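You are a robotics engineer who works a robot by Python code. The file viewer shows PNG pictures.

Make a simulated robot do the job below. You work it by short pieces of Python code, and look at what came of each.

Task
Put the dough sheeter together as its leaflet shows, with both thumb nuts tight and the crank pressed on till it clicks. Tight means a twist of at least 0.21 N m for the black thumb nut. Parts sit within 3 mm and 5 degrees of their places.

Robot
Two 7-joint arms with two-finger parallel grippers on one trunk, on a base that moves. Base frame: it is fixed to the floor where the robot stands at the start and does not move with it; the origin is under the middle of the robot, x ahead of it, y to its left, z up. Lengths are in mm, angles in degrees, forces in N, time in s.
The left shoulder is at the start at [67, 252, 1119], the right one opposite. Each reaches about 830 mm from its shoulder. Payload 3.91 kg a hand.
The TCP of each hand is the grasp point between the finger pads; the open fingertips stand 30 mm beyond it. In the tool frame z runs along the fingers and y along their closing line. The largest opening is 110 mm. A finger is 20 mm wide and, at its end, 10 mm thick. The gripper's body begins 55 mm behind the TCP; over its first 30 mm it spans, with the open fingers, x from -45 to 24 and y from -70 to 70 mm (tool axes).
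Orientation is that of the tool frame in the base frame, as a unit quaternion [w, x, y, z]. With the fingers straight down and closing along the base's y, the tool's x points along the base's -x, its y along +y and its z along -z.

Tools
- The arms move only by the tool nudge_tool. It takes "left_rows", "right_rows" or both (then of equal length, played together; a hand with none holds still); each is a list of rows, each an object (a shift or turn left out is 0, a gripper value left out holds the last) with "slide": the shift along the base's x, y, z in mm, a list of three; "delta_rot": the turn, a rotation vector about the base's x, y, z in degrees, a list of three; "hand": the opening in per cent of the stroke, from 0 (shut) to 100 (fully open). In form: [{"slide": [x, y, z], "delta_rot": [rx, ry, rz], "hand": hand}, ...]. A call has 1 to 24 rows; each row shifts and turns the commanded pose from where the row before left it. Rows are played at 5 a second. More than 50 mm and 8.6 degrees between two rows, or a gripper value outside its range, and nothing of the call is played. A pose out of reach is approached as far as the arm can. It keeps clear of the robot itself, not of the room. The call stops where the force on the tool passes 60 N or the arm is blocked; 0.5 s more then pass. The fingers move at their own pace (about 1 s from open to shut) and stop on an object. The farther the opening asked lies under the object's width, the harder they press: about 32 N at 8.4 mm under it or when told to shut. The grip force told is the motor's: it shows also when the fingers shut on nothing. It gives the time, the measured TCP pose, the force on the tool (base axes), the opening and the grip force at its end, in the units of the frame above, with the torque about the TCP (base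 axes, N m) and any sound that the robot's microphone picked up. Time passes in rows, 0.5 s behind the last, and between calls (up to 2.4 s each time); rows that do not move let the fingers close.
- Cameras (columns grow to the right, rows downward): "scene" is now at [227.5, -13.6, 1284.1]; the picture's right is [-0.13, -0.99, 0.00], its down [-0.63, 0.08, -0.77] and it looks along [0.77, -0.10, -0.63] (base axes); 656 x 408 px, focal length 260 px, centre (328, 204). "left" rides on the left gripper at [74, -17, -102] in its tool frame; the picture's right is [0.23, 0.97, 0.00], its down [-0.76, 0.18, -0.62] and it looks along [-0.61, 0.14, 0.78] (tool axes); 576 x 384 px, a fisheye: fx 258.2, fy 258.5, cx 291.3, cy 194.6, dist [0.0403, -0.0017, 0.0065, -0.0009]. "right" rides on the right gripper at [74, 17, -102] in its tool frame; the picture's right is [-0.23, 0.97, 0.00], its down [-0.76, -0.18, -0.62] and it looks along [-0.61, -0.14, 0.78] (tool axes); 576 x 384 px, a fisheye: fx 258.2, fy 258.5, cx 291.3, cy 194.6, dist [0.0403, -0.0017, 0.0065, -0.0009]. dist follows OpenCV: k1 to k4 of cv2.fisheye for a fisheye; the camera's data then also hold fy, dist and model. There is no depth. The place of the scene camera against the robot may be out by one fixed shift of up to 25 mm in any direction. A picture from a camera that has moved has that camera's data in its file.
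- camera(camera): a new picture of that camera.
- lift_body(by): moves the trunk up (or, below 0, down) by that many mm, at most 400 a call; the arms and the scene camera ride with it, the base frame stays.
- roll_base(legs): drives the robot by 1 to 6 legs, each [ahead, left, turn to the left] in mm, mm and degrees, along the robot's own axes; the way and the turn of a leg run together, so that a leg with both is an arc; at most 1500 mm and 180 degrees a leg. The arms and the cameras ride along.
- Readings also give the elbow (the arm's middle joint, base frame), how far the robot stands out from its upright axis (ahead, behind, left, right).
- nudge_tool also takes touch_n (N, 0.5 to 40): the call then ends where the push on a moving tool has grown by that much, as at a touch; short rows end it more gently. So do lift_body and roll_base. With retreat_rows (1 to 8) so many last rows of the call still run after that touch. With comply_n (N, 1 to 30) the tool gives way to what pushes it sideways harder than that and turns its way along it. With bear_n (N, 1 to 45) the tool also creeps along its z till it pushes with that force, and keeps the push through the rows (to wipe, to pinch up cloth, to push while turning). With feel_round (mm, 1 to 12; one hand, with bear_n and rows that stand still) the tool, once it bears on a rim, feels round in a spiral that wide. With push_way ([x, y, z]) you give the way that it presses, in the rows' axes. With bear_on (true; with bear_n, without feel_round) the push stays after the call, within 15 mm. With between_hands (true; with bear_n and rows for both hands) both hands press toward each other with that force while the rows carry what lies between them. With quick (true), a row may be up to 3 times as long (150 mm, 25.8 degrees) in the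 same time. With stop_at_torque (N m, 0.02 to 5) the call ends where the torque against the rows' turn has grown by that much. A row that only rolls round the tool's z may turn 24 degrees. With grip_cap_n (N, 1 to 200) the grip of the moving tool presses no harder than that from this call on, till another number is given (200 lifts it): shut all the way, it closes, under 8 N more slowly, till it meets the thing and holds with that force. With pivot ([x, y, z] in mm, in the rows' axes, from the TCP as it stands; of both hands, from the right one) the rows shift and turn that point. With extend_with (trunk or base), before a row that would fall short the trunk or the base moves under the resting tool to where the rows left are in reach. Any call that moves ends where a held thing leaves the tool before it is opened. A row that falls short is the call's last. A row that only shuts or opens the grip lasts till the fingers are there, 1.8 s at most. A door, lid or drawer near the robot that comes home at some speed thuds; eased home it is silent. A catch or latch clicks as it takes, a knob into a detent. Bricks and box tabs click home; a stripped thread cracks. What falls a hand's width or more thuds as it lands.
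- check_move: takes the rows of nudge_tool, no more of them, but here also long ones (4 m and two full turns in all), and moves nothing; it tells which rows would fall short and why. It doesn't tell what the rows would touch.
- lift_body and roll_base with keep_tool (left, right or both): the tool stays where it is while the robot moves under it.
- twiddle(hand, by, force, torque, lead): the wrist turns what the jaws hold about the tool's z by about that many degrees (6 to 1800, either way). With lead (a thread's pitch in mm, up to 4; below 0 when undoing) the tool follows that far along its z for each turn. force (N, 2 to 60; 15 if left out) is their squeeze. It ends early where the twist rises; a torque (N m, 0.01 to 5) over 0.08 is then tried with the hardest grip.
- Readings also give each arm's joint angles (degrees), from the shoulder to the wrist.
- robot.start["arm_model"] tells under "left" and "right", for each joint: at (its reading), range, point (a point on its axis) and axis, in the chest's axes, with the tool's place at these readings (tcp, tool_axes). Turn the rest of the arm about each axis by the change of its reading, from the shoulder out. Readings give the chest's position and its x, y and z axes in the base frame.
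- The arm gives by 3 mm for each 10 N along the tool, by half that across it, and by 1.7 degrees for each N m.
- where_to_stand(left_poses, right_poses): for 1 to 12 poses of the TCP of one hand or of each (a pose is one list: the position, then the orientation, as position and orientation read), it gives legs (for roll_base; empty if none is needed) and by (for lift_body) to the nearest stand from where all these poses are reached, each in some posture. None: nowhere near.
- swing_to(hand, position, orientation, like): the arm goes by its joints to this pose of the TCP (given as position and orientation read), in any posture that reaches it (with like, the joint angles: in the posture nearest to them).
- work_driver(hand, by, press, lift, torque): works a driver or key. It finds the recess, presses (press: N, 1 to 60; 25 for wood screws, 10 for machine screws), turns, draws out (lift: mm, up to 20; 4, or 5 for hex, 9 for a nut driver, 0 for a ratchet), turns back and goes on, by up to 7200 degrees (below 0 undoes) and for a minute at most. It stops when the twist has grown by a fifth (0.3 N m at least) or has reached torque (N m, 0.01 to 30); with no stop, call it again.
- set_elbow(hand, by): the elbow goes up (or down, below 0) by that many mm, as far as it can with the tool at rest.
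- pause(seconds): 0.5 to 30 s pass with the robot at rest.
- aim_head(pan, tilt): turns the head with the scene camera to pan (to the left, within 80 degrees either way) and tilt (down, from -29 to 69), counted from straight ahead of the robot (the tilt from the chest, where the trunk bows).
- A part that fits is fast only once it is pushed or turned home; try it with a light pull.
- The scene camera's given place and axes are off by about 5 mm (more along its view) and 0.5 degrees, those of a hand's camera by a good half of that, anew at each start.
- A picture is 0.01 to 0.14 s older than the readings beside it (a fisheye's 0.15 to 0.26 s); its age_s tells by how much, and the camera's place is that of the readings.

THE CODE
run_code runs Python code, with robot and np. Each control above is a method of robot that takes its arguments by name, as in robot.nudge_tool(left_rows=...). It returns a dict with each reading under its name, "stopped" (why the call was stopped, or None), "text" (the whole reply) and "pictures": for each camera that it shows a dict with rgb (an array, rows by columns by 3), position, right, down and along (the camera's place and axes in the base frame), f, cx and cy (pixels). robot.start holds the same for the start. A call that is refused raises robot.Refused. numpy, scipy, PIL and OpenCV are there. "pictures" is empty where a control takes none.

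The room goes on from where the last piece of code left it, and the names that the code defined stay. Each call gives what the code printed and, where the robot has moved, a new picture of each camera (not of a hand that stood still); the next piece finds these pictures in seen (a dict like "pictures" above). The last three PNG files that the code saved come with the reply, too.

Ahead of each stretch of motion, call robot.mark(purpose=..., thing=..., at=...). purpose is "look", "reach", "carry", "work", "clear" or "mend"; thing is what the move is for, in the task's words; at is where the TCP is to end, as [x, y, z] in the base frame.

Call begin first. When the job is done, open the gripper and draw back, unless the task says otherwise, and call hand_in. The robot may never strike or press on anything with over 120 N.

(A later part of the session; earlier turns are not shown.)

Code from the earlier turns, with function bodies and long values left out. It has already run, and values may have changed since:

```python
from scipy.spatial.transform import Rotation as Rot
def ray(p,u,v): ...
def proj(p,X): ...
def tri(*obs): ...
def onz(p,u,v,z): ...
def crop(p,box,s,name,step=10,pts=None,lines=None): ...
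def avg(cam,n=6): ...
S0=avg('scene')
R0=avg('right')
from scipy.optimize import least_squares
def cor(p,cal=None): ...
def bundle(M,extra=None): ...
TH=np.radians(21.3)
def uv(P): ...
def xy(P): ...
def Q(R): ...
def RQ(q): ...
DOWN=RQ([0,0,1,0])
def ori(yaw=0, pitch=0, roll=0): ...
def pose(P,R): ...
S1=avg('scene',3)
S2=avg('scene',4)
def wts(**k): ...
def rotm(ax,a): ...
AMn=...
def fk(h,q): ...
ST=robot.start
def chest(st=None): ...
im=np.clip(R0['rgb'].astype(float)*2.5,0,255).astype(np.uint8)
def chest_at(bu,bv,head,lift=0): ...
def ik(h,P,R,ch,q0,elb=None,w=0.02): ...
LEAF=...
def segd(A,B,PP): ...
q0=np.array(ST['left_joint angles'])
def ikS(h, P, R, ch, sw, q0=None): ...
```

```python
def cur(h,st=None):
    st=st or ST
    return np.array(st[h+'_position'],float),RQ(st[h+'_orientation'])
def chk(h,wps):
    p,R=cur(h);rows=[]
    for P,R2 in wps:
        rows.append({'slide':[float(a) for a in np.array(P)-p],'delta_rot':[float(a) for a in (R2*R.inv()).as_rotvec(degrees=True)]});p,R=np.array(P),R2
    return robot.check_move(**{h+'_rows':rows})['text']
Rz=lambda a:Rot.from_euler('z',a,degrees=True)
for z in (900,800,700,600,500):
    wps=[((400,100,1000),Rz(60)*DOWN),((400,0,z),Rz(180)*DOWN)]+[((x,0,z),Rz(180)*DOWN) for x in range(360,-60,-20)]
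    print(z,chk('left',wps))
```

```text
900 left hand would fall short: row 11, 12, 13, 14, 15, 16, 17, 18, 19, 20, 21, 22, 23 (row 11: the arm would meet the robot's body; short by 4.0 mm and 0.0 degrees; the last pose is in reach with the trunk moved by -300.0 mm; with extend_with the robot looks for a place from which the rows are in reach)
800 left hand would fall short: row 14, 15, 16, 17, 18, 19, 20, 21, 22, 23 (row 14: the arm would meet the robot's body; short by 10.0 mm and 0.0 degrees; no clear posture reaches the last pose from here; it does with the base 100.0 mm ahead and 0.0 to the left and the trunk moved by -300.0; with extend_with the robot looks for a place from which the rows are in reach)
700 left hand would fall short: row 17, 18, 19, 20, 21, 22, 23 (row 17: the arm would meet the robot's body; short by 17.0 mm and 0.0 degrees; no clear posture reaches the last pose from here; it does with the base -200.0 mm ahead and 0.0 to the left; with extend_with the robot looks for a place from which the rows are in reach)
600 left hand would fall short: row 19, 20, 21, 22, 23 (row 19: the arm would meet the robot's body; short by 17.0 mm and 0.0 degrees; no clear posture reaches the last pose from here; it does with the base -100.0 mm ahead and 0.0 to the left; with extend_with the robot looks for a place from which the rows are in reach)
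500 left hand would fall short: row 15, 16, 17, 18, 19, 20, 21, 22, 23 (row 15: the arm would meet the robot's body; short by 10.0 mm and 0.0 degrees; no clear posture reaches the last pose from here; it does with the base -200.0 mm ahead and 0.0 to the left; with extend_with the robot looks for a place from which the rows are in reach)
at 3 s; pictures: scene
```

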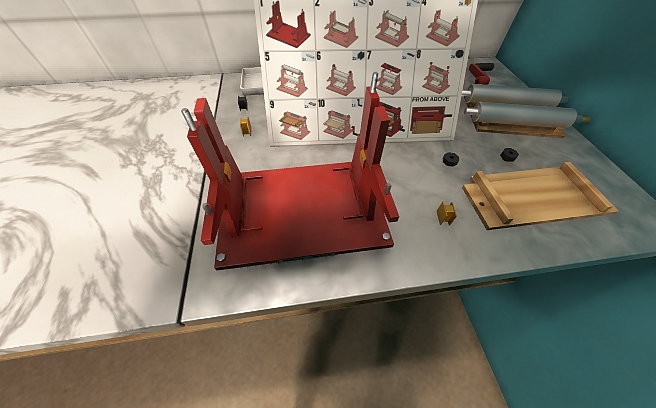

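```python
for y in (0,120,220):
  for z in (470,440,420):
    wps=[((400,100,1000),Rz(60)*DOWN),((340,y,600),Rz(180)*DOWN)]+[((x,y,z),Rz(180)*DOWN) for x in range(340,-60,-20)]
    print(y,z,chk('left',wps)[:230])
print(uv(onz(cor(S2),0,358,397)),uv(onz(cor(S2),180,334,397)),uv(onz(cor(S2),181,321,860)))
```

```text
0 470 left hand would fall short: row 14, 15, 16, 17, 18, 19, 20, 21, 22 (row 14: the arm would meet the robot's body; short by 15.0 mm and 0.0 degrees; no clear posture reaches the last pose from here; it does with the base -200.0 mm a
0 440 left hand would fall short: row 14, 15, 16, 17, 18, 19, 20, 21, 22 (row 14: the arm would meet the robot's body; short by 19.0 mm and 0.0 degrees; no clear posture reaches the last pose from here; it does with the base -200.0 mm a
0 420 left hand would fall short: row 13, 14, 15, 16, 17, 18, 19, 20, 21, 22 (row 13: the arm would meet the robot's body; short by 4.0 mm and 0.0 degrees; no clear posture reaches the last pose from here; it does with the base -200.0 m
120 470 left hand would fall short: row 14, 15, 16, 17, 18, 19, 20, 21, 22 (row 14: the arm would meet the robot's body; short by 15.0 mm and 0.0 degrees; no clear posture reaches the last pose from here; it does with the base -200.0 mm a
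120 440 left hand would fall short: row 13, 14, 15, 16, 17, 18, 19, 20, 21, 22 (row 13: the arm would meet the robot's body; short by 17.0 mm and 0.0 degrees; no clear posture reaches the last pose from here; it does with the base 0.0 mm 
120 420 left hand would fall short: row 12, 13, 14, 15, 16, 17, 18, 19, 20, 21, 22 (row 12: the arm would meet the robot's body; short by 10.0 mm and 0.0 degrees; no clear posture reaches the last pose from here; it does with the base 0.0
220 470 left hand would fall short: row 13, 14, 15, 16, 17, 18, 19, 20, 21, 22 (row 13: joint 5 at its end (1 is at the shoulder); short by 21.0 mm and 0.0 degrees; no clear posture reaches the last pose from here; it does with the base 1
220 440 left hand would fall short: row 12, 13, 14, 15, 16, 17, 18, 19, 20, 21, 22 (row 12: joint 5 at its end (1 is at the shoulder); short by 3.0 mm and 0.0 degrees; another posture of the arm reaches the last pose; with extend_with the
220 420 left hand would fall short: row 13, 14, 15, 16, 17, 18, 19, 20, 21, 22 (row 13: joint 5 at its end (1 is at the shoulder); short by 21.0 mm and 0.0 degrees; another posture of the arm reaches the last pose; with extend_with the ro
[435.6 815.6 397. ] [421.8 331.9 397. ] [323.8 115.4 860. ]
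at 3 s; pictures: scene
```

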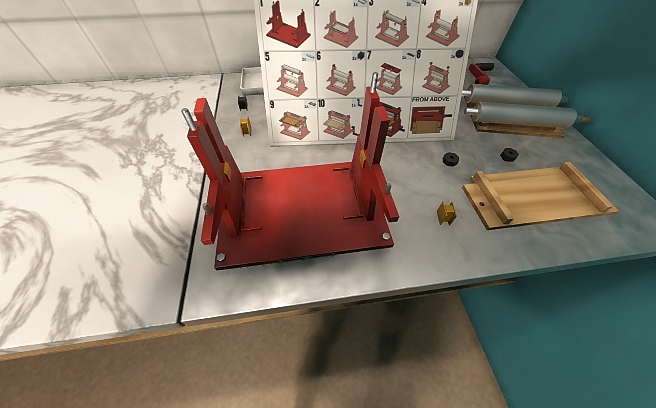

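```python
def base(st=None):
    st=st or ST;x,y,hd=st['robot x, y, heading'];b=uv([x,y,0]);return b[0],b[1],round(hd-np.degrees(TH),1)
def ypr(R):
    Rr=Rot.from_euler('z',-TH)*R*DOWN.inv()
    a=Rr.as_euler('YXZ',degrees=True);return np.array([a[2],-a[0],a[1]]).round(1)
def show(r,hs=('left','right')):
    global ST
    if 'left_position' in r: ST=r
    print('t',r['t'],'stopped:',r['stopped'],'base',base(),'chest',uv(ST['chest position']),ST['chest axes'][0],'trunk',ST['trunk travel left (down, up)'])
    for h in hs:
        p,R=cur(h)
        print(' ',h,uv(p),'ypr',ypr(R),'F',uv(ST[h+'_wrist_force']),'T',ST[h+'_ft_torque'],'w',ST[h+'_gripper_width'],'g',ST[h+'_gripper_force'],'q',ST[h+'_joint angles'],'elb',uv(ST[h+'_elbow']))
    known=set(robot.start.keys())
    for l in r['text'].split('\n'):
        if l.split(':')[0] not in known: print('  !!',l)
robot.mark(purpose='reach',thing='tray',at=list(xy((881,-45,905))))
show(robot.lift_body(by=125))
print(ST['stands out'])
for z in (750,650,560):
    wps=[((400,100,1000),Rz(60)*DOWN),((340,0,750),Rz(180)*DOWN)]+[((x,0,z),Rz(180)*DOWN) for x in range(340,-60,-20)]
    print(z,chk('left',wps)[:200])
```

```text
t 4.9 stopped: None base (np.float64(1.8), np.float64(2.0), np.float64(-21.3)) chest [  -8.9    3.8 1258.2] [0.9888, 0.0, -0.1494] trunk [-509.0, 6.0]
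  left [ 427.3  -81.2 1392.4] ypr [-21.2  -0.3  -0. ] F [-0.7  0.2 -0.6] T [0.02, 0.0, 0.01] w 110.3 g 0.0 q [132.0, 15.4, -82.1, 70.1, -62.7, 115.2, -116.6] elb [ 372.9  187.8 1439.5]
  right [ 236.4 -365.8 1422.3] ypr [-21.2  -0.3   0.1] F [0.6 0.1 0. ] T [0.01, 0.01, -0.02] w 110.2 g 0.0 q [-8.3, 145.0, 48.0, 90.1, -36.4, 102.5, -141.3] elb [ -50.9 -437.  1522.1]
[479.0, 280.0, 384.0, 506.0]
750 left hand would fall short: row 16, 17, 18, 19, 20, 21, 22 (row 16: the arm would meet the robot's body; short by 19.0 mm and 0.0 degrees; no clear posture reaches the last pose from here; it does wit
650 left hand would fall short: row 18, 19, 20, 21, 22 (row 18: the arm would meet the robot's body; short by 20.0 mm and 0.0 degrees; no clear posture reaches the last pose from here; it does with the ba
560 left hand would fall short: row 3, 4, 17, 18, 19, 20, 21, 22 (row 3: the arm would meet the robot's body; short by 16.0 mm and 0.0 degrees; no clear posture reaches the last pose from here; it does wi
at 5 s; pictures: scene, right, left
```

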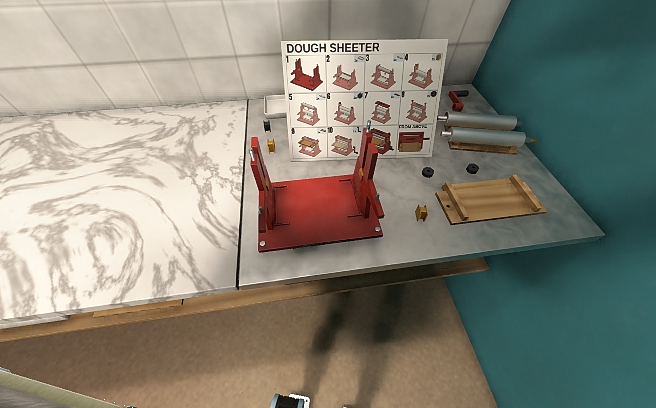

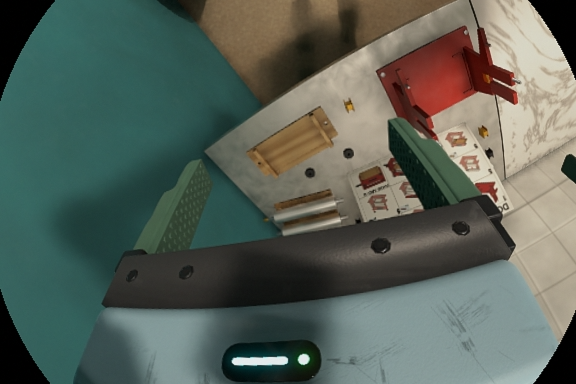

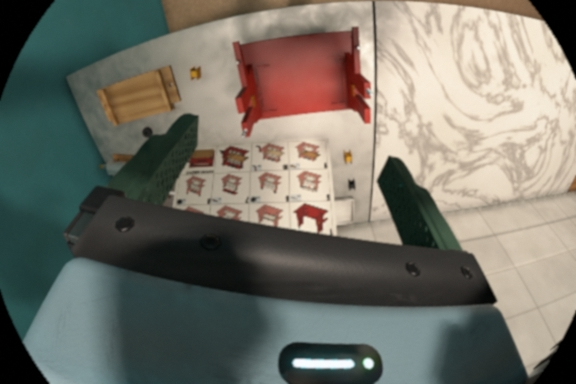

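```python
def snap(cam,n=4):
    p=avg(cam,n);p['cam']=cam;return p
S3=snap('scene');R3=snap('right');L3=snap('left')
crop(S3,(0,260,330,408),4,'a.png')
crop(S3,(260,230,560,408),4,'b.png')
crop(R3,(255,175,365,245),10,'c.png')
print(uv(S3['position']),S3['along'])
```

```text
[ 107.6  -22.  1405.8] [ 0.58  0.12 -0.81]
at 5 s; pictures: a.png, b.png, c.png
```

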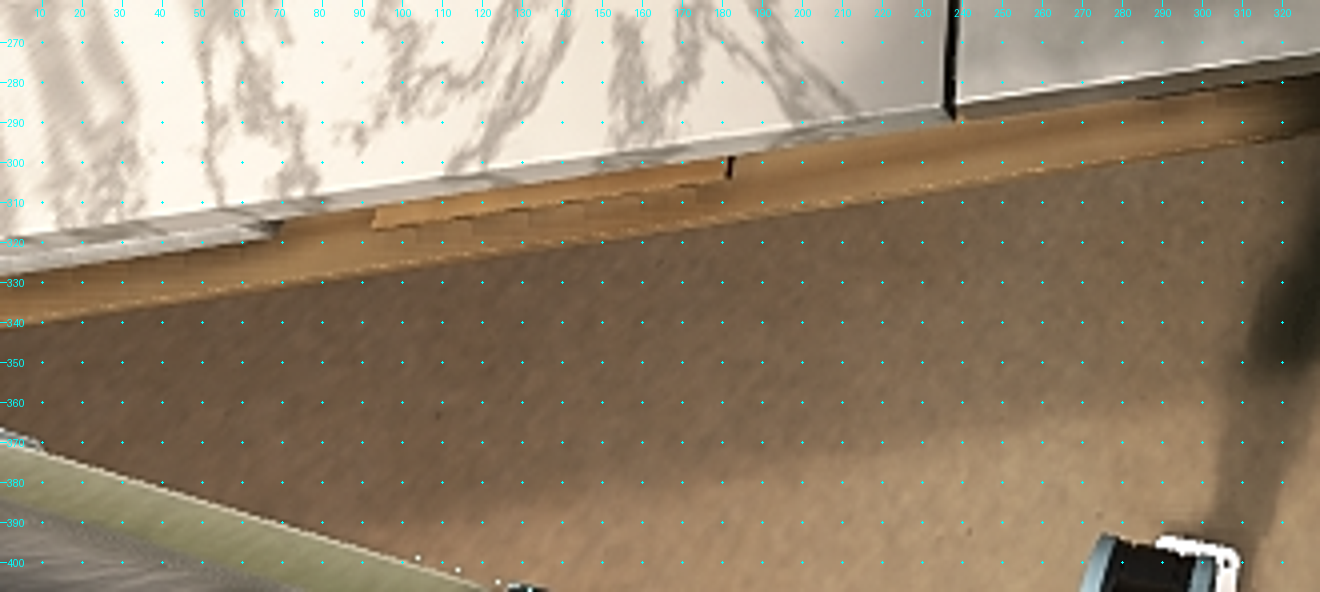

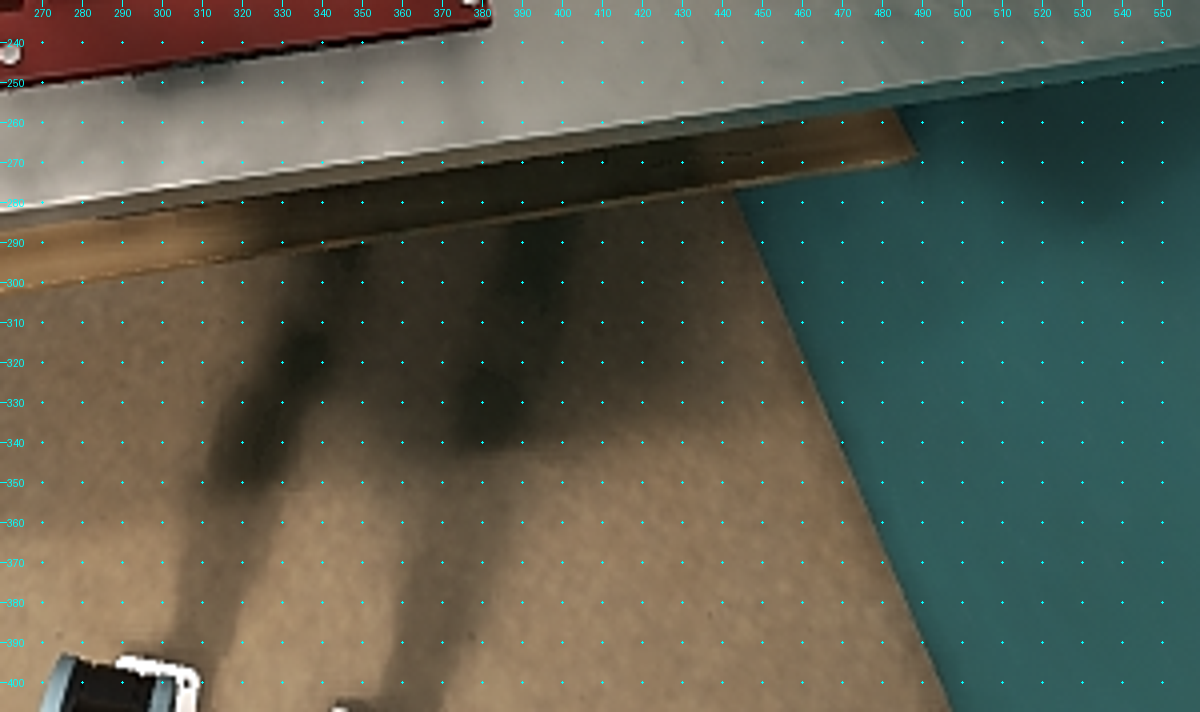

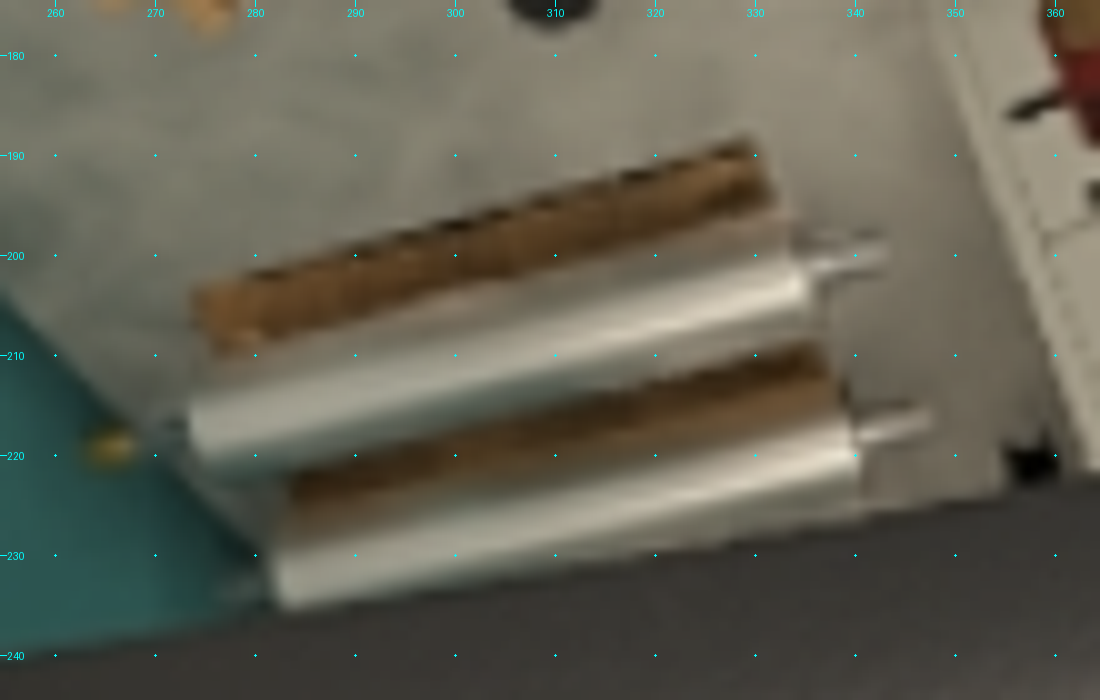

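```python
print('black2',uv(onz(cor(R3),357,221,872)))
t_=tri((cor(S2),515,280),(cor(R0),242,131),(cor(S3),488.5,268.5));print(uv(t_[0]),t_[1])
for z in (0,100,200,300,400,600,800): print(z,'front',onz(cor(S3),290,393,z),'left thing',uv(onz(cor(S3),0,367,z)),uv(onz(cor(S3),120,405,z)))
print(onz(cor(S3),0,367,1300),onz(cor(S3),120,405,1300),onz(cor(S3),130,407,1300))
cp,cR=chest();print((fk('left',ST['left_joint angles'])[2]@cR.T+cp).round())
for a,b in (((cor(R3),342,200),(cor(S0),362,174)),((cor(R3),263,219.5),(cor(S0),453.5,164)),((cor(R3),347,216.3),(cor(S0),354,160))):
    t_=tri(a,b);print(uv(t_[0]),t_[1])
```

```text
black2 [ 831.  -488.8  872. ]
[ 423.2 -750.2  394.5] [2.3, 4.3, 2.0]
0 front [ 93.4 161.1   0. ] left thing [ 443.8 1398.5    0. ] [216.2 826.2   0. ]
100 front [ 95.3 150.5 100. ] left thing [ 420.5 1295.9  100. ] [209.1 764.6 100. ]
200 front [ 97.3 139.8 200. ] left thing [ 397.  1193.2  200. ] [202.  703.1 200. ]
300 front [ 99.3 129.2 300. ] left thing [ 373.5 1090.5  300. ] [194.9 641.4 300. ]
400 front [101.2 118.6 400. ] left thing [350.  987.8 400. ] [187.8 579.9 400. ]
600 front [105.1  97.4 600. ] left thing [303.2 782.5 600. ] [173.6 456.7 600. ]
800 front [109.1  76.2 800. ] left thing [256.3 577.1 800. ] [159.4 333.6 800. ]
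[ 106.4  110.  1300. ] [ 106.1   68.9 1300. ] [ 106.3   65.9 1300. ]
[[  10.  182. 1255.]
 [  10.  252. 1255.]
 [  90.  279. 1308.]
 [ 282.  312. 1440.]
 [ 344.  250. 1494.]
 [ 429.   81. 1582.]
 [ 429.   81. 1527.]]
[ 705.  -486.2  882.2] [1.1, 1.1]
[ 621.1 -748.4  888.8] [0.5, 0.5]
[ 775.7 -504.4  886.2] [0.4, 0.4]
at 5 s; pictures: none, as the robot has not moved
```

```python
import re
def probe(ang,z):
    d=np.array([np.cos(np.radians(ang)),np.sin(np.radians(ang))])
    rs=list(range(400,0,-20))
    wps=[((400,150,1050),Rz(60)*DOWN),((*(d*400),850),Rz(180+ang)*DOWN)]+[((*(d*r_),z),Rz(180+ang)*DOWN) for r_ in rs]
    t=chk('left',wps);m=re.search(r'\(row (\d+): ([^;]*); short by ([\d.]+)',t)
    if not m: return t
    return rs[int(m[1])-3]+float(m[3]),m[2],m[1]
for z in (880,800,720,640):
    print(z,[(a,probe(a,z)) for a in (0,20,40,55)])
```

```text
880 [(0, (118.0, "the arm would meet the robot's body", '18')), (20, (125.0, "the arm would meet the robot's body", '17')), (40, (158.0, "the arm would meet the robot's body", '16')), (55, (331.0, 'joint 4 at its end (1 is at the shoulder)', '7'))]
800 [(0, (106.0, "the arm would meet the robot's body", '18')), (20, (111.0, "the arm would meet the robot's body", '18')), (40, (137.0, "the arm would meet the robot's body", '17')), (55, (184.0, "the arm would meet the robot's body", '14'))]
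720 [(0, (92.0, "the arm would meet the robot's body", '19')), (20, (100.0, "the arm would meet the robot's body", '19')), (40, (122.0, "the arm would meet the robot's body", '18')), (55, (165.0, "the arm would meet the robot's body", '15'))]
640 [(0, (60.0, "the arm would meet the robot's body", '21')), (20, (82.0, "the arm would meet the robot's body", '20')), (40, (118.0, "the arm would meet the robot's body", '18')), (55, (142.0, "the arm would meet the robot's body", '17'))]
at 5 s; pictures: scene
```

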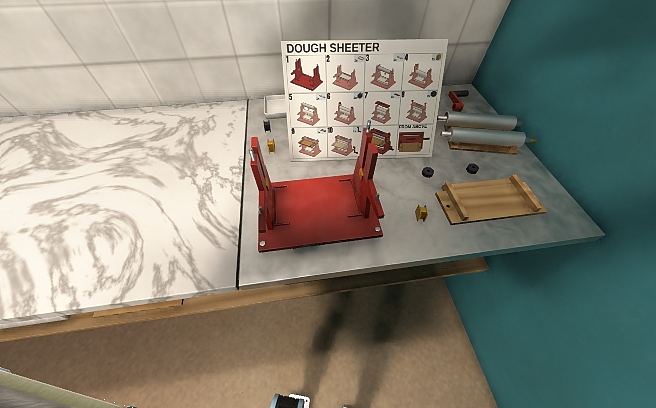

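```python
cp,cR=chest(robot.start);p,Rt,pts=fk('left',robot.start['left_joint angles']);pts=pts@cR.T+cp
E,W=pts[3],pts[5];T=np.array(robot.start['left_position'])
def ring(c,n,r,k=16):
    n=n/np.linalg.norm(n);a=np.cross(n,[0.3,0.2,1]);a/=np.linalg.norm(a);b=np.cross(n,a)
    P=[c+r*(a*np.cos(t)+b*np.sin(t)) for t in np.linspace(0,2*np.pi,k+1)];return list(zip(P[:-1],P[1:]))
L=[(E,W),(W,T)]
for s in (0.3,0.55,0.8): L+=ring(E+(W-E)*s,W-E,60)
for z,r_ in ((110,40),(140,45)): L+=ring(T+[0,0,z],np.array([0,0,1.]),r_)
tips=[T+[a,b,-30] for a in (-10,10) for b in (-65,-55,55,65)]+[T+[-24,b,55] for b in (-70,70)]+[T+[-74,-17,102]]
crop(cor(S1),(0,0,560,330),2.5,'a.png',step=0,lines=L,pts=tips)
```

```text
at 5 s; pictures: a.png
```

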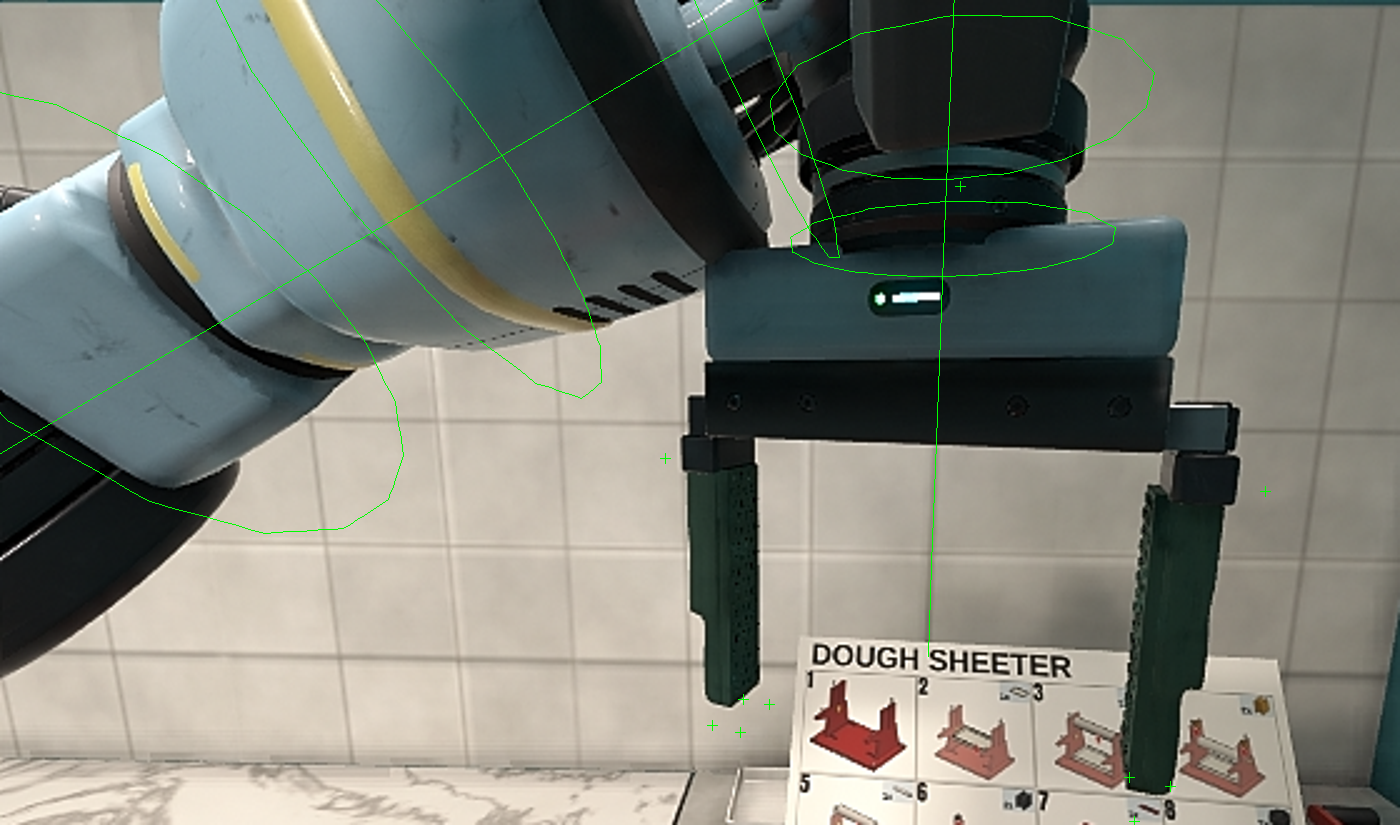

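```python
from scipy.spatial.transform import Slerp
def path_rows(h,wps,n=None,v=38,w=7.0,rnd=40):
    # wps: list of (P table frame, R or None, hand or None); corners rounded, eased ends
    p,R=cur(h);Ps=[p];Rs=[R];Hs=[None]
    for wp in wps:
        Ps.append(xy(wp[0]));Rs.append(wp[1] if len(wp)>1 and wp[1] is not None else Rs[-1]);Hs.append(wp[2] if len(wp)>2 else None)
    Ps=np.array(Ps)
    d=[max(np.linalg.norm(Ps[i+1]-Ps[i])/v,np.degrees((Rs[i+1]*Rs[i].inv()).magnitude())/w,1e-3) for i in range(len(Ps)-1)]
    T=np.concatenate([[0],np.cumsum(d)]);sl=Slerp(T,Rot.concatenate(Rs))
    def pos(t):
        for i in range(1,len(Ps)-1):
            b=min(rnd/v,d[i-1]/2,d[i]/2)
            if abs(t-T[i])<b:
                s=(t-T[i]+b)/(2*b);A=Ps[i]+(Ps[i-1]-Ps[i])*b/d[i-1];B=Ps[i]+(Ps[i+1]-Ps[i])*b/d[i]
                return (1-s)**2*A+2*s*(1-s)*Ps[i]+s*s*B
        return np.array([np.interp(t,T,Ps[:,k]) for k in range(3)])
    if n is None: n=int(np.ceil(T[-1]+(1.3 if T[-1]>0.6 else 0)))
    sp=np.ones(n)
    if n>=4: sp[0]=sp[-1]=0.5;sp[1]=sp[-2]=0.85
    elif n==3: sp[0]=sp[-1]=0.6
    ts=np.cumsum(sp)/sp.sum()*T[-1];rows=[];t0=0
    for t in ts:
        t=min(t,T[-1]);P2=pos(t);R2=sl(t)
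        row={'slide':[float(a) for a in P2-p],'delta_rot':[float(a) for a in (R2*R.inv()).as_rotvec(degrees=True)]}
        for i in range(1,len(Ps)):
            if Hs[i] is not None and t>T[i-1]: row['hand']=float(Hs[i]/110*100)
        rows.append(row);p,R=P2,R2
    return rows
def go(h,wps,n=None,v=38,w=7.0,rnd=40,check=True,other=None,**kw):
    rows=path_rows(h,wps,n,v,w,rnd);allr={h+'_rows':rows}
    if other:
        o='right' if h=='left' else 'left';n=max(len(rows),len(path_rows(o,other,None,v,w,rnd)))
        allr={h+'_rows':path_rows(h,wps,n,v,w,rnd),o+'_rows':path_rows(o,other,n,v,w,rnd)}
    N=len(allr[h+'_rows']);k=int(np.ceil(N/24));m=int(np.ceil(N/k))
    for i in range(0,N,m):
        part={a:b[i:i+m] for a,b in allr.items()}
        if check:
            t=robot.check_move(**part)['text']
            if 'every row is in reach' not in t: print('NOT MOVED',i,N,t);raise RuntimeError('short')
        r=robot.nudge_tool(**part,**kw);show(r,(h,) if not other else ('left','right'))
        if r['stopped']: break
    return r
def drive(u_,v_,head,**kw):
    x,y,hd=ST['robot x, y, heading'];T=xy([u_,v_,0])[:2]-[x,y];dh=head+np.degrees(TH)-hd
    a=np.radians(hd+dh/2);f=1 if abs(dh)<1e-3 else (np.radians(dh)/2)/np.sin(np.radians(dh)/2)
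    leg=[float(f*(T[0]*np.cos(a)+T[1]*np.sin(a))),float(f*(-T[0]*np.sin(a)+T[1]*np.cos(a))),float(dh)]
    r=robot.roll_base(legs=[leg],**kw);show(r);return r
def mark(purpose,thing,P): robot.mark(purpose=purpose,thing=thing,at=[float(a) for a in xy(P)])
mark('reach','tray',(881,10,905))
drive(200,40,-21.3)
```

```text
t 7.2 stopped: None base (np.float64(198.3), np.float64(33.5), np.float64(-21.6)) chest [ 185.7   41.6 1259. ] [0.9893, -0.0028, -0.1459] trunk [-509.0, 6.0]
  left [ 622.   -42.2 1396. ] ypr [-21.4   0.1  -0.1] F [ 0.5  0.1 -0.1] T [-0.01, -0.01, -0.01] w 110.3 g 0.1 q [132.2, 15.4, -82.0, 70.2, -62.7, 115.2, -116.6] elb [ 572.6  226.3 1443.7]
  right [ 428.7 -327.5 1424.1] ypr [-21.5   0.1   0.1] F [-0.4 -0.4  0.2] T [0.04, -0.04, 0.0] w 110.2 g 0.0 q [-8.1, 145.0, 48.1, 90.1, -36.4, 102.6, -141.3] elb [ 143.3 -396.1 1523.2]
at 7 s; pictures: scene, right, left
```

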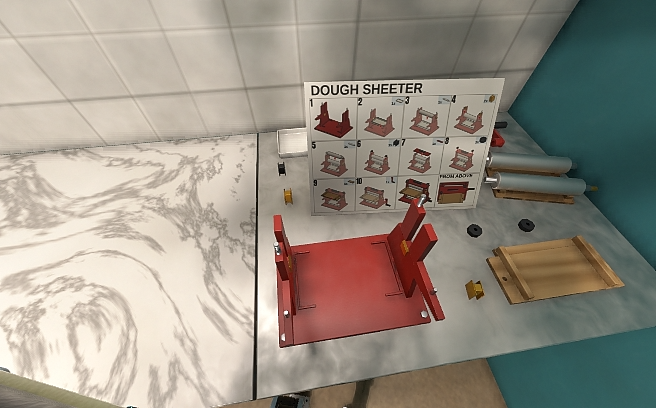

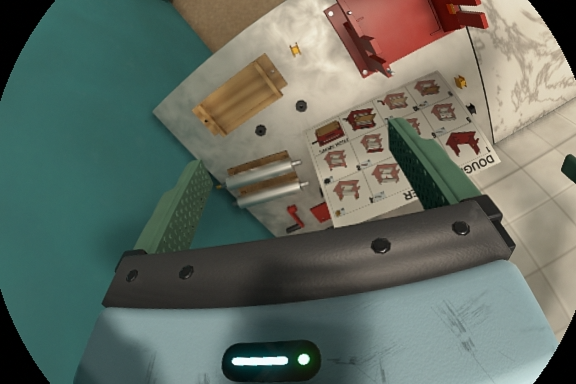

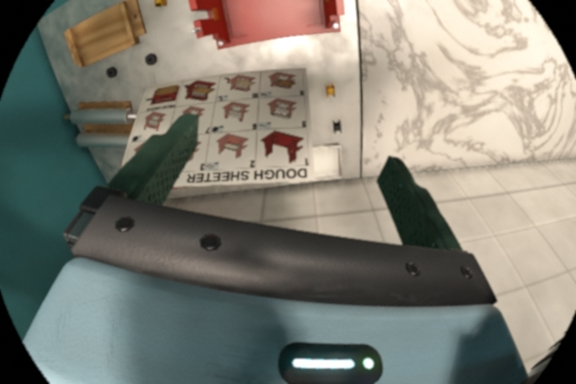

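```python
S4=snap('scene');R4=snap('right');L4=snap('left')
go('left',[((850,30,1220),ori(0,5),None)])
L5=snap('left',6)
crop(L5,(60,0,380,200),4,'a.png')
crop(S4,(260,180,460,360),6,'b.png')
crop(S4,(300,75,510,220),6,'c.png',step=0)
```

```text
t 9.5 stopped: None base (np.float64(198.4), np.float64(33.4), np.float64(-21.6)) chest [ 187.4   42.7 1257.8] [0.989, -0.0028, -0.148] trunk [-509.0, 6.0]
  left [ 851.3   31.4 1218.6] ypr [-0.2  5.  -0.1] F [ 0.1  0.6 -0.6] T [0.01, -0.01, 0.05] w 110.3 g 0.0 q [119.4, 20.7, -105.4, 49.7, -73.9, 93.4, -131.7] elb [ 615.1  244.  1361. ]
  !! left joints allow a turn about the tool's z of: [40.0, -310.0]
at 10 s; pictures: scene, left, a.png, b.png, c.png
```

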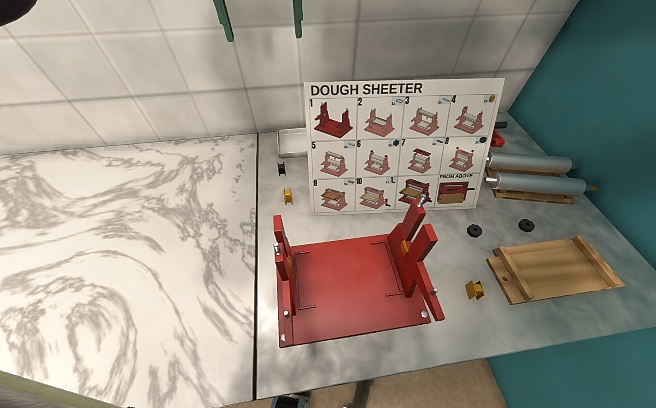

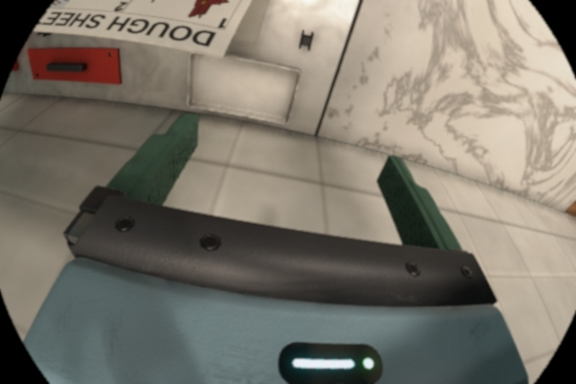

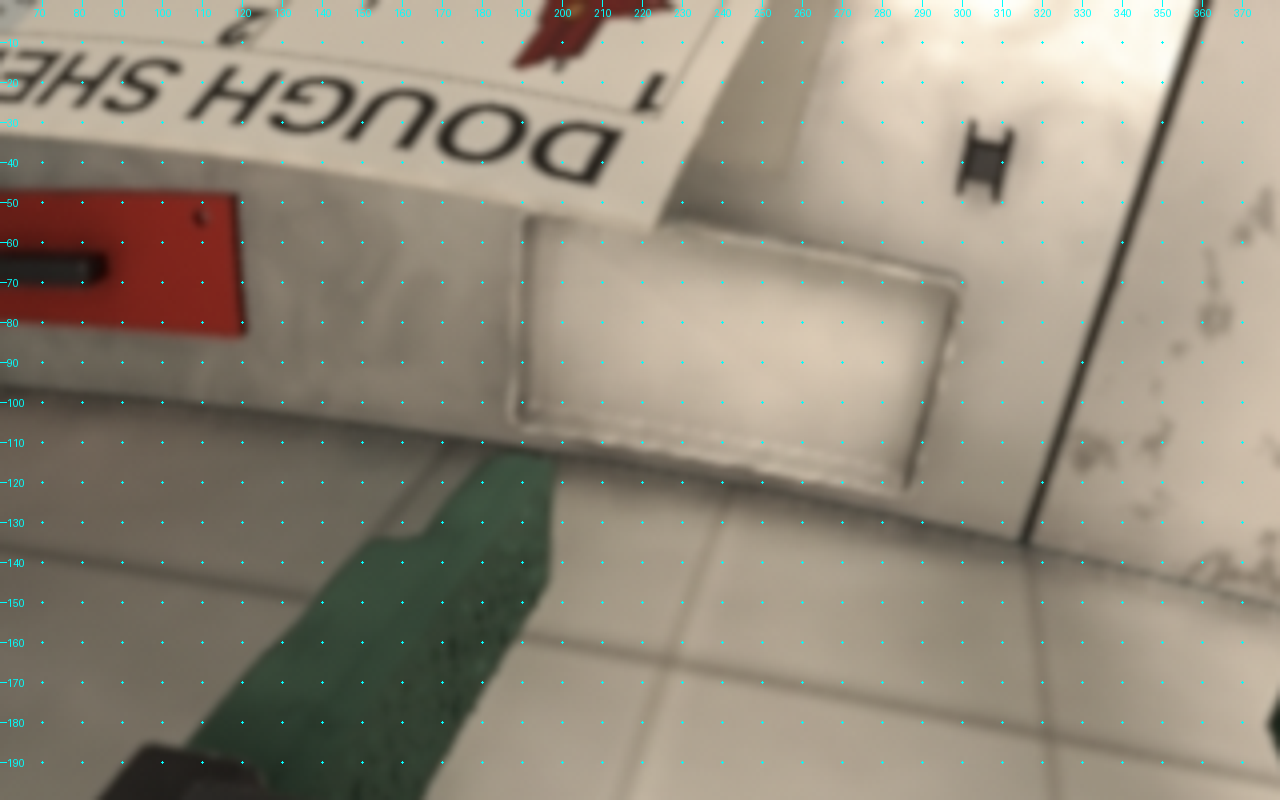

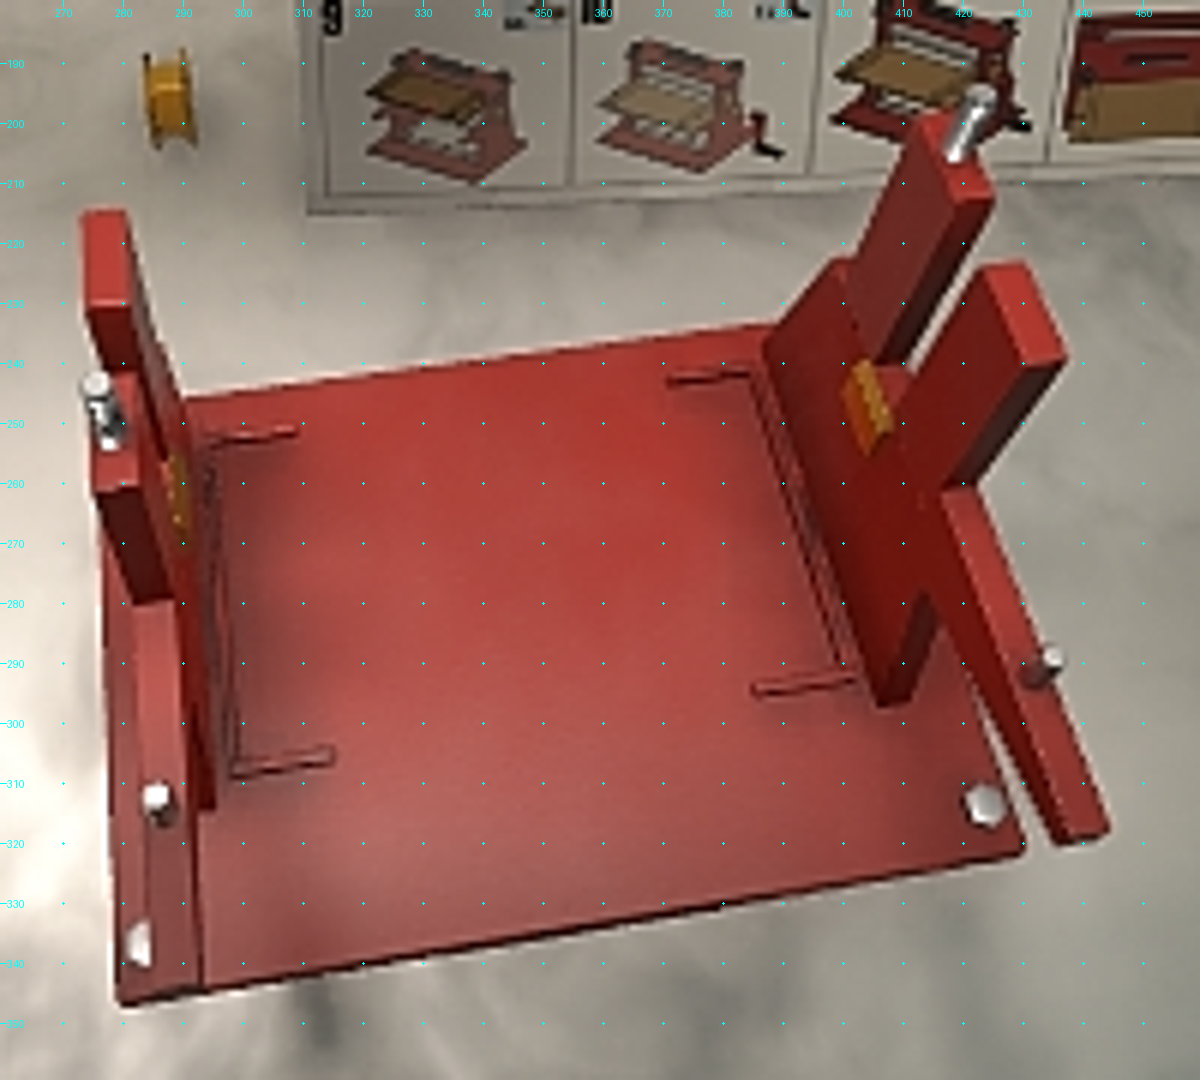

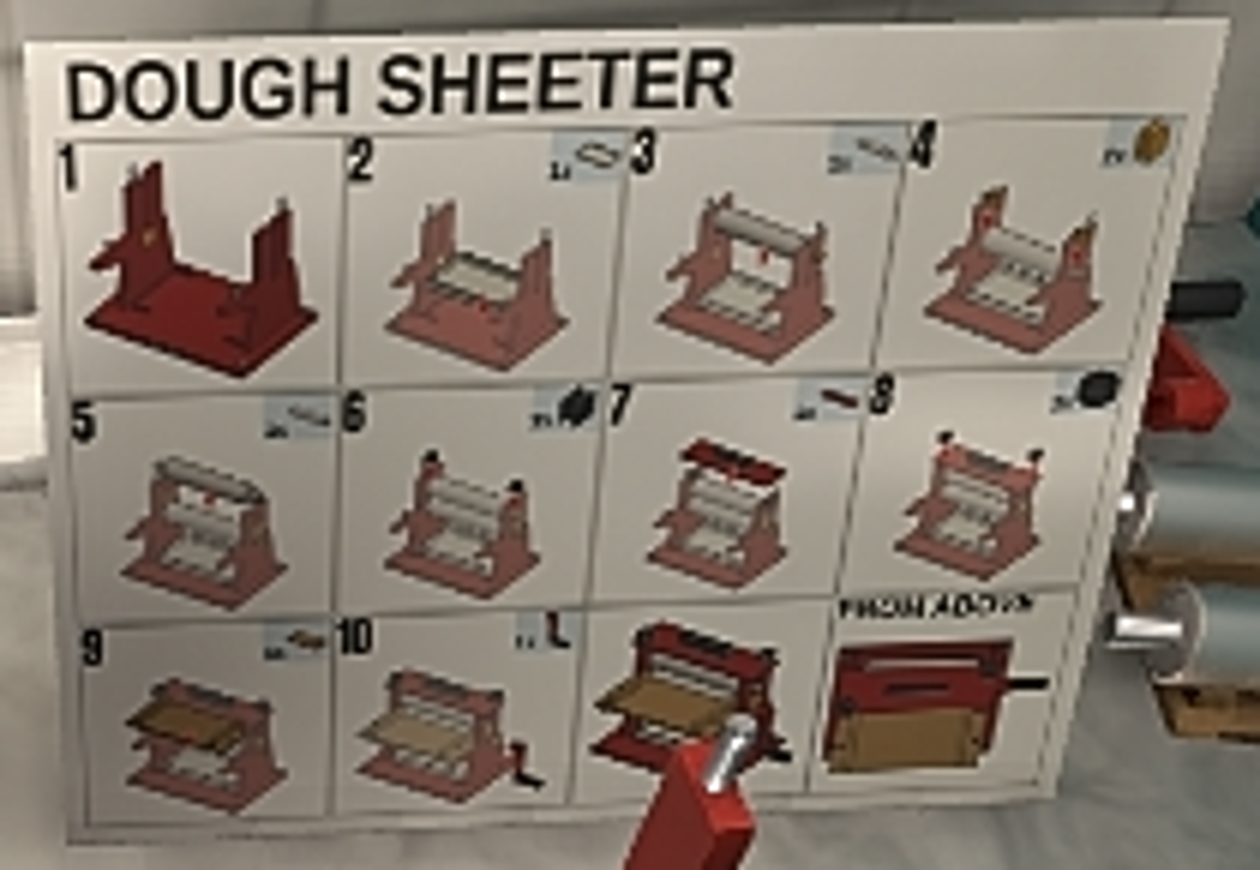

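```python
S5=snap('scene')
crop(S2,(170,60,410,280),5.5,'a.png')
crop(R4,(180,40,400,245),6,'b.png')
crop(L4,(170,0,360,195),6,'c.png')
```

```text
at 10 s; pictures: a.png, b.png, c.png
```

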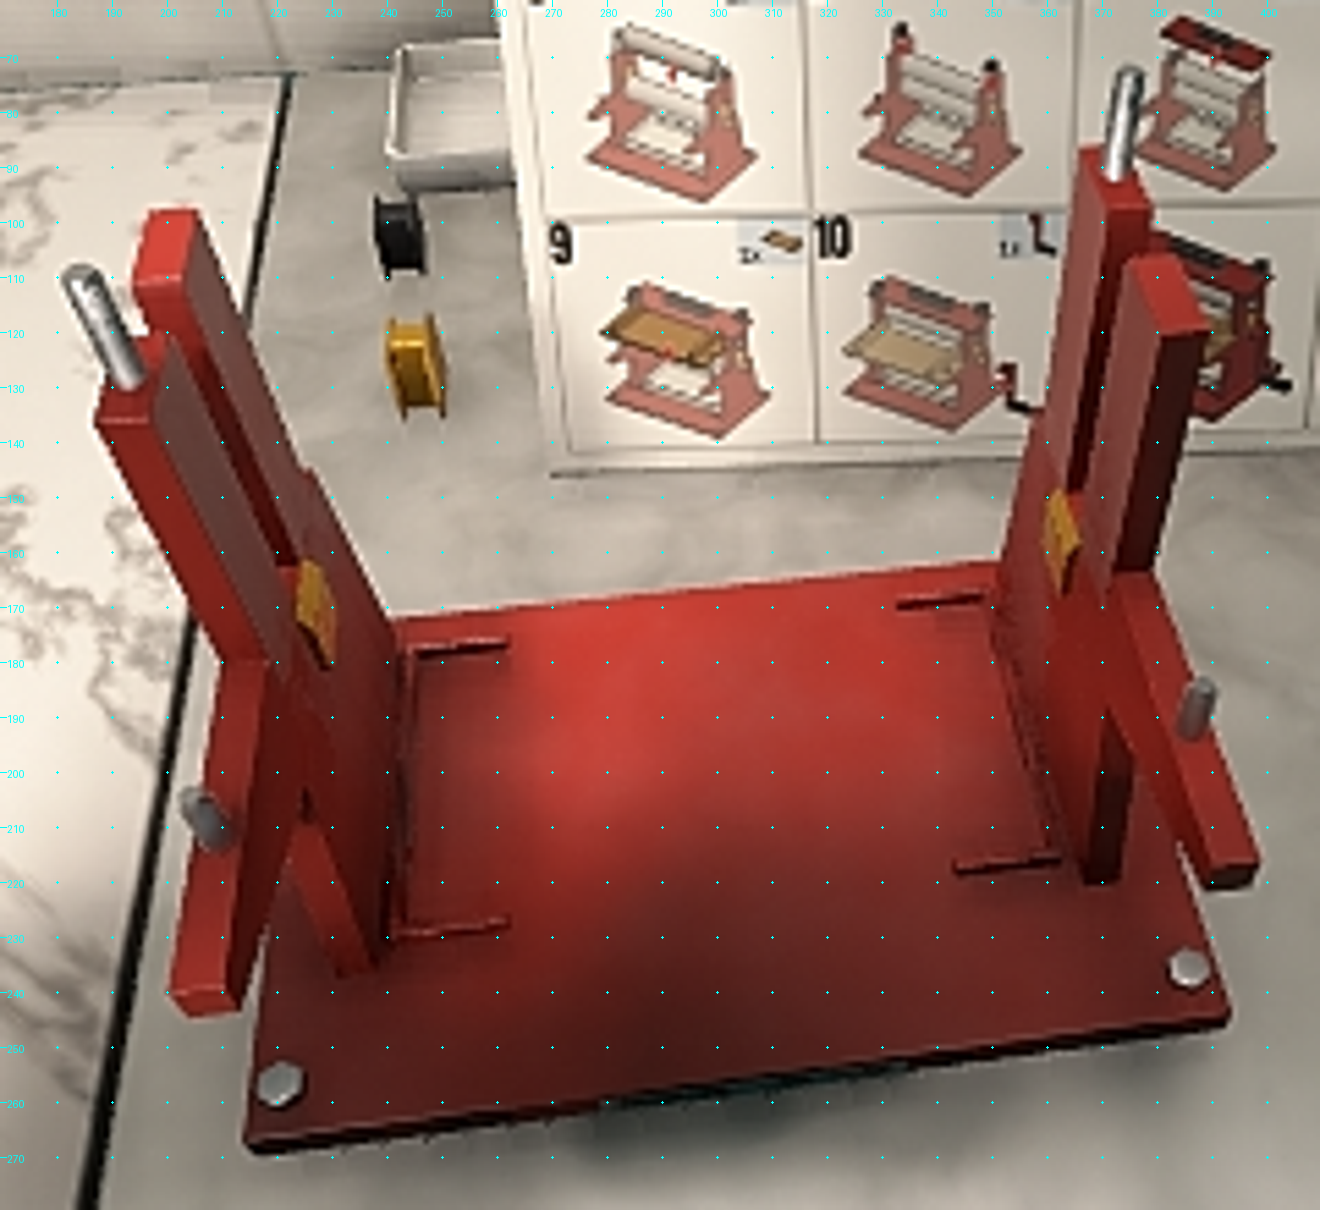

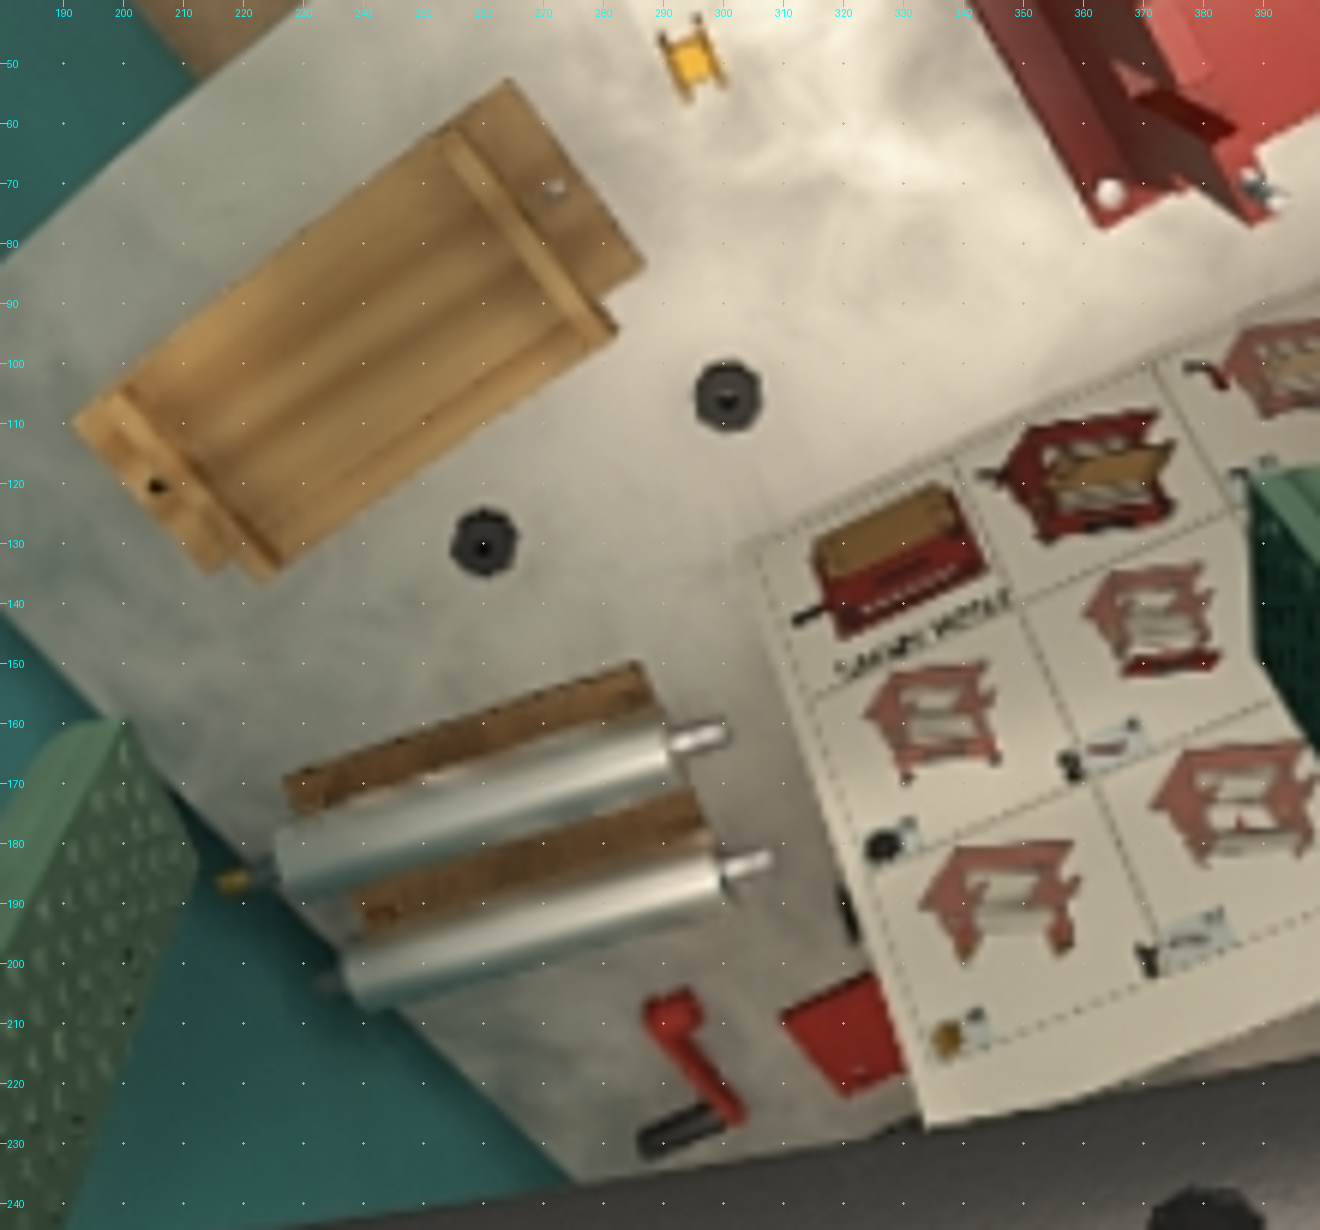

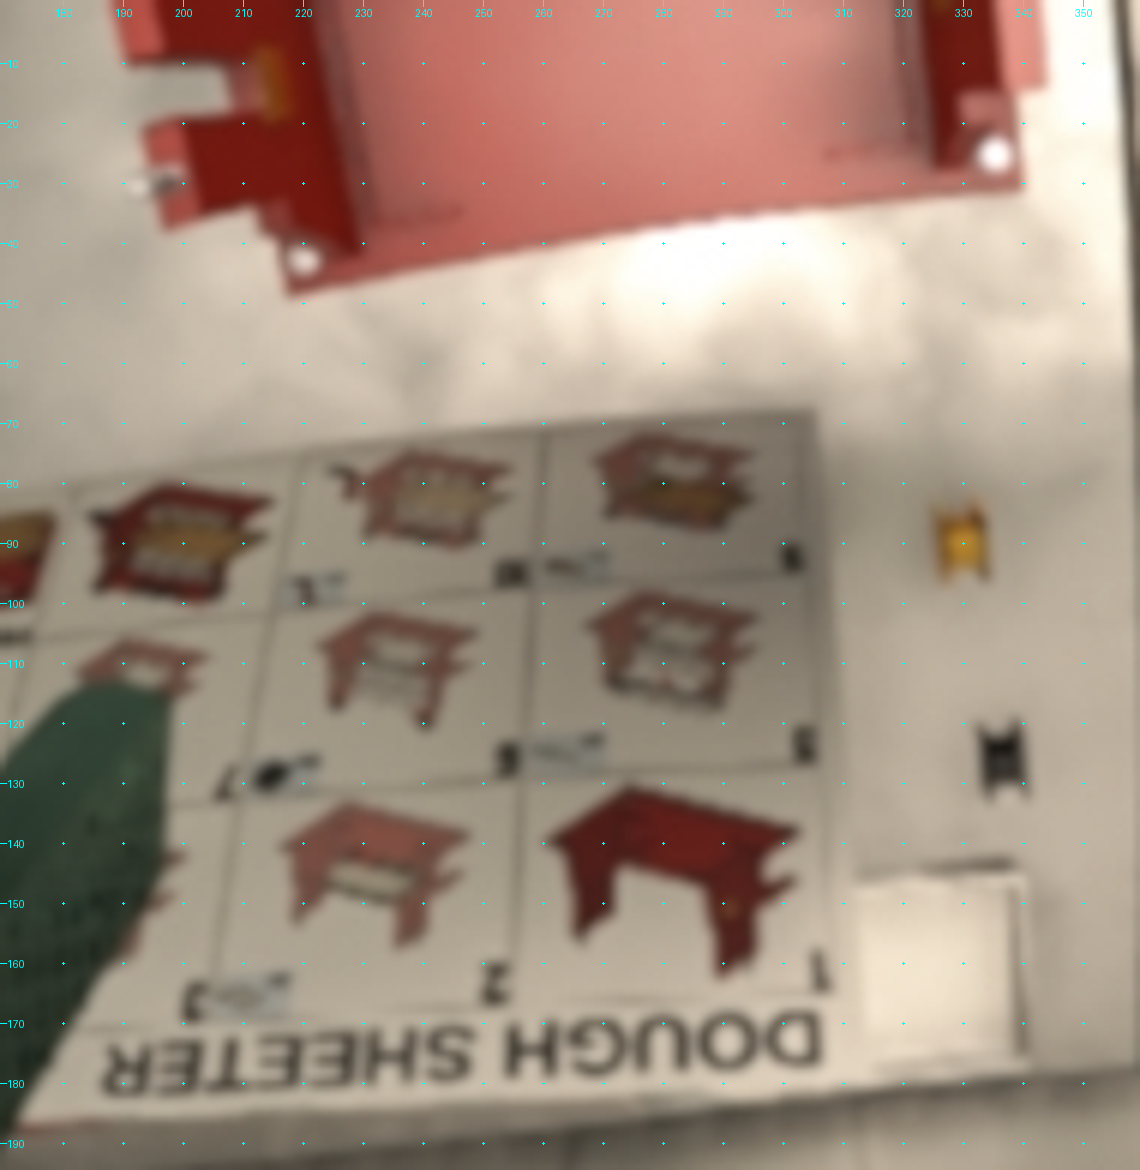

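```python
crop(R3,(365,15,530,185),7,'a.png')
crop(L5,(0,10,140,110),8,'b.png')
crop(S5,(200,0,340,215),6,'c.png')
```

```text
at 10 s; pictures: a.png, b.png, c.png
```

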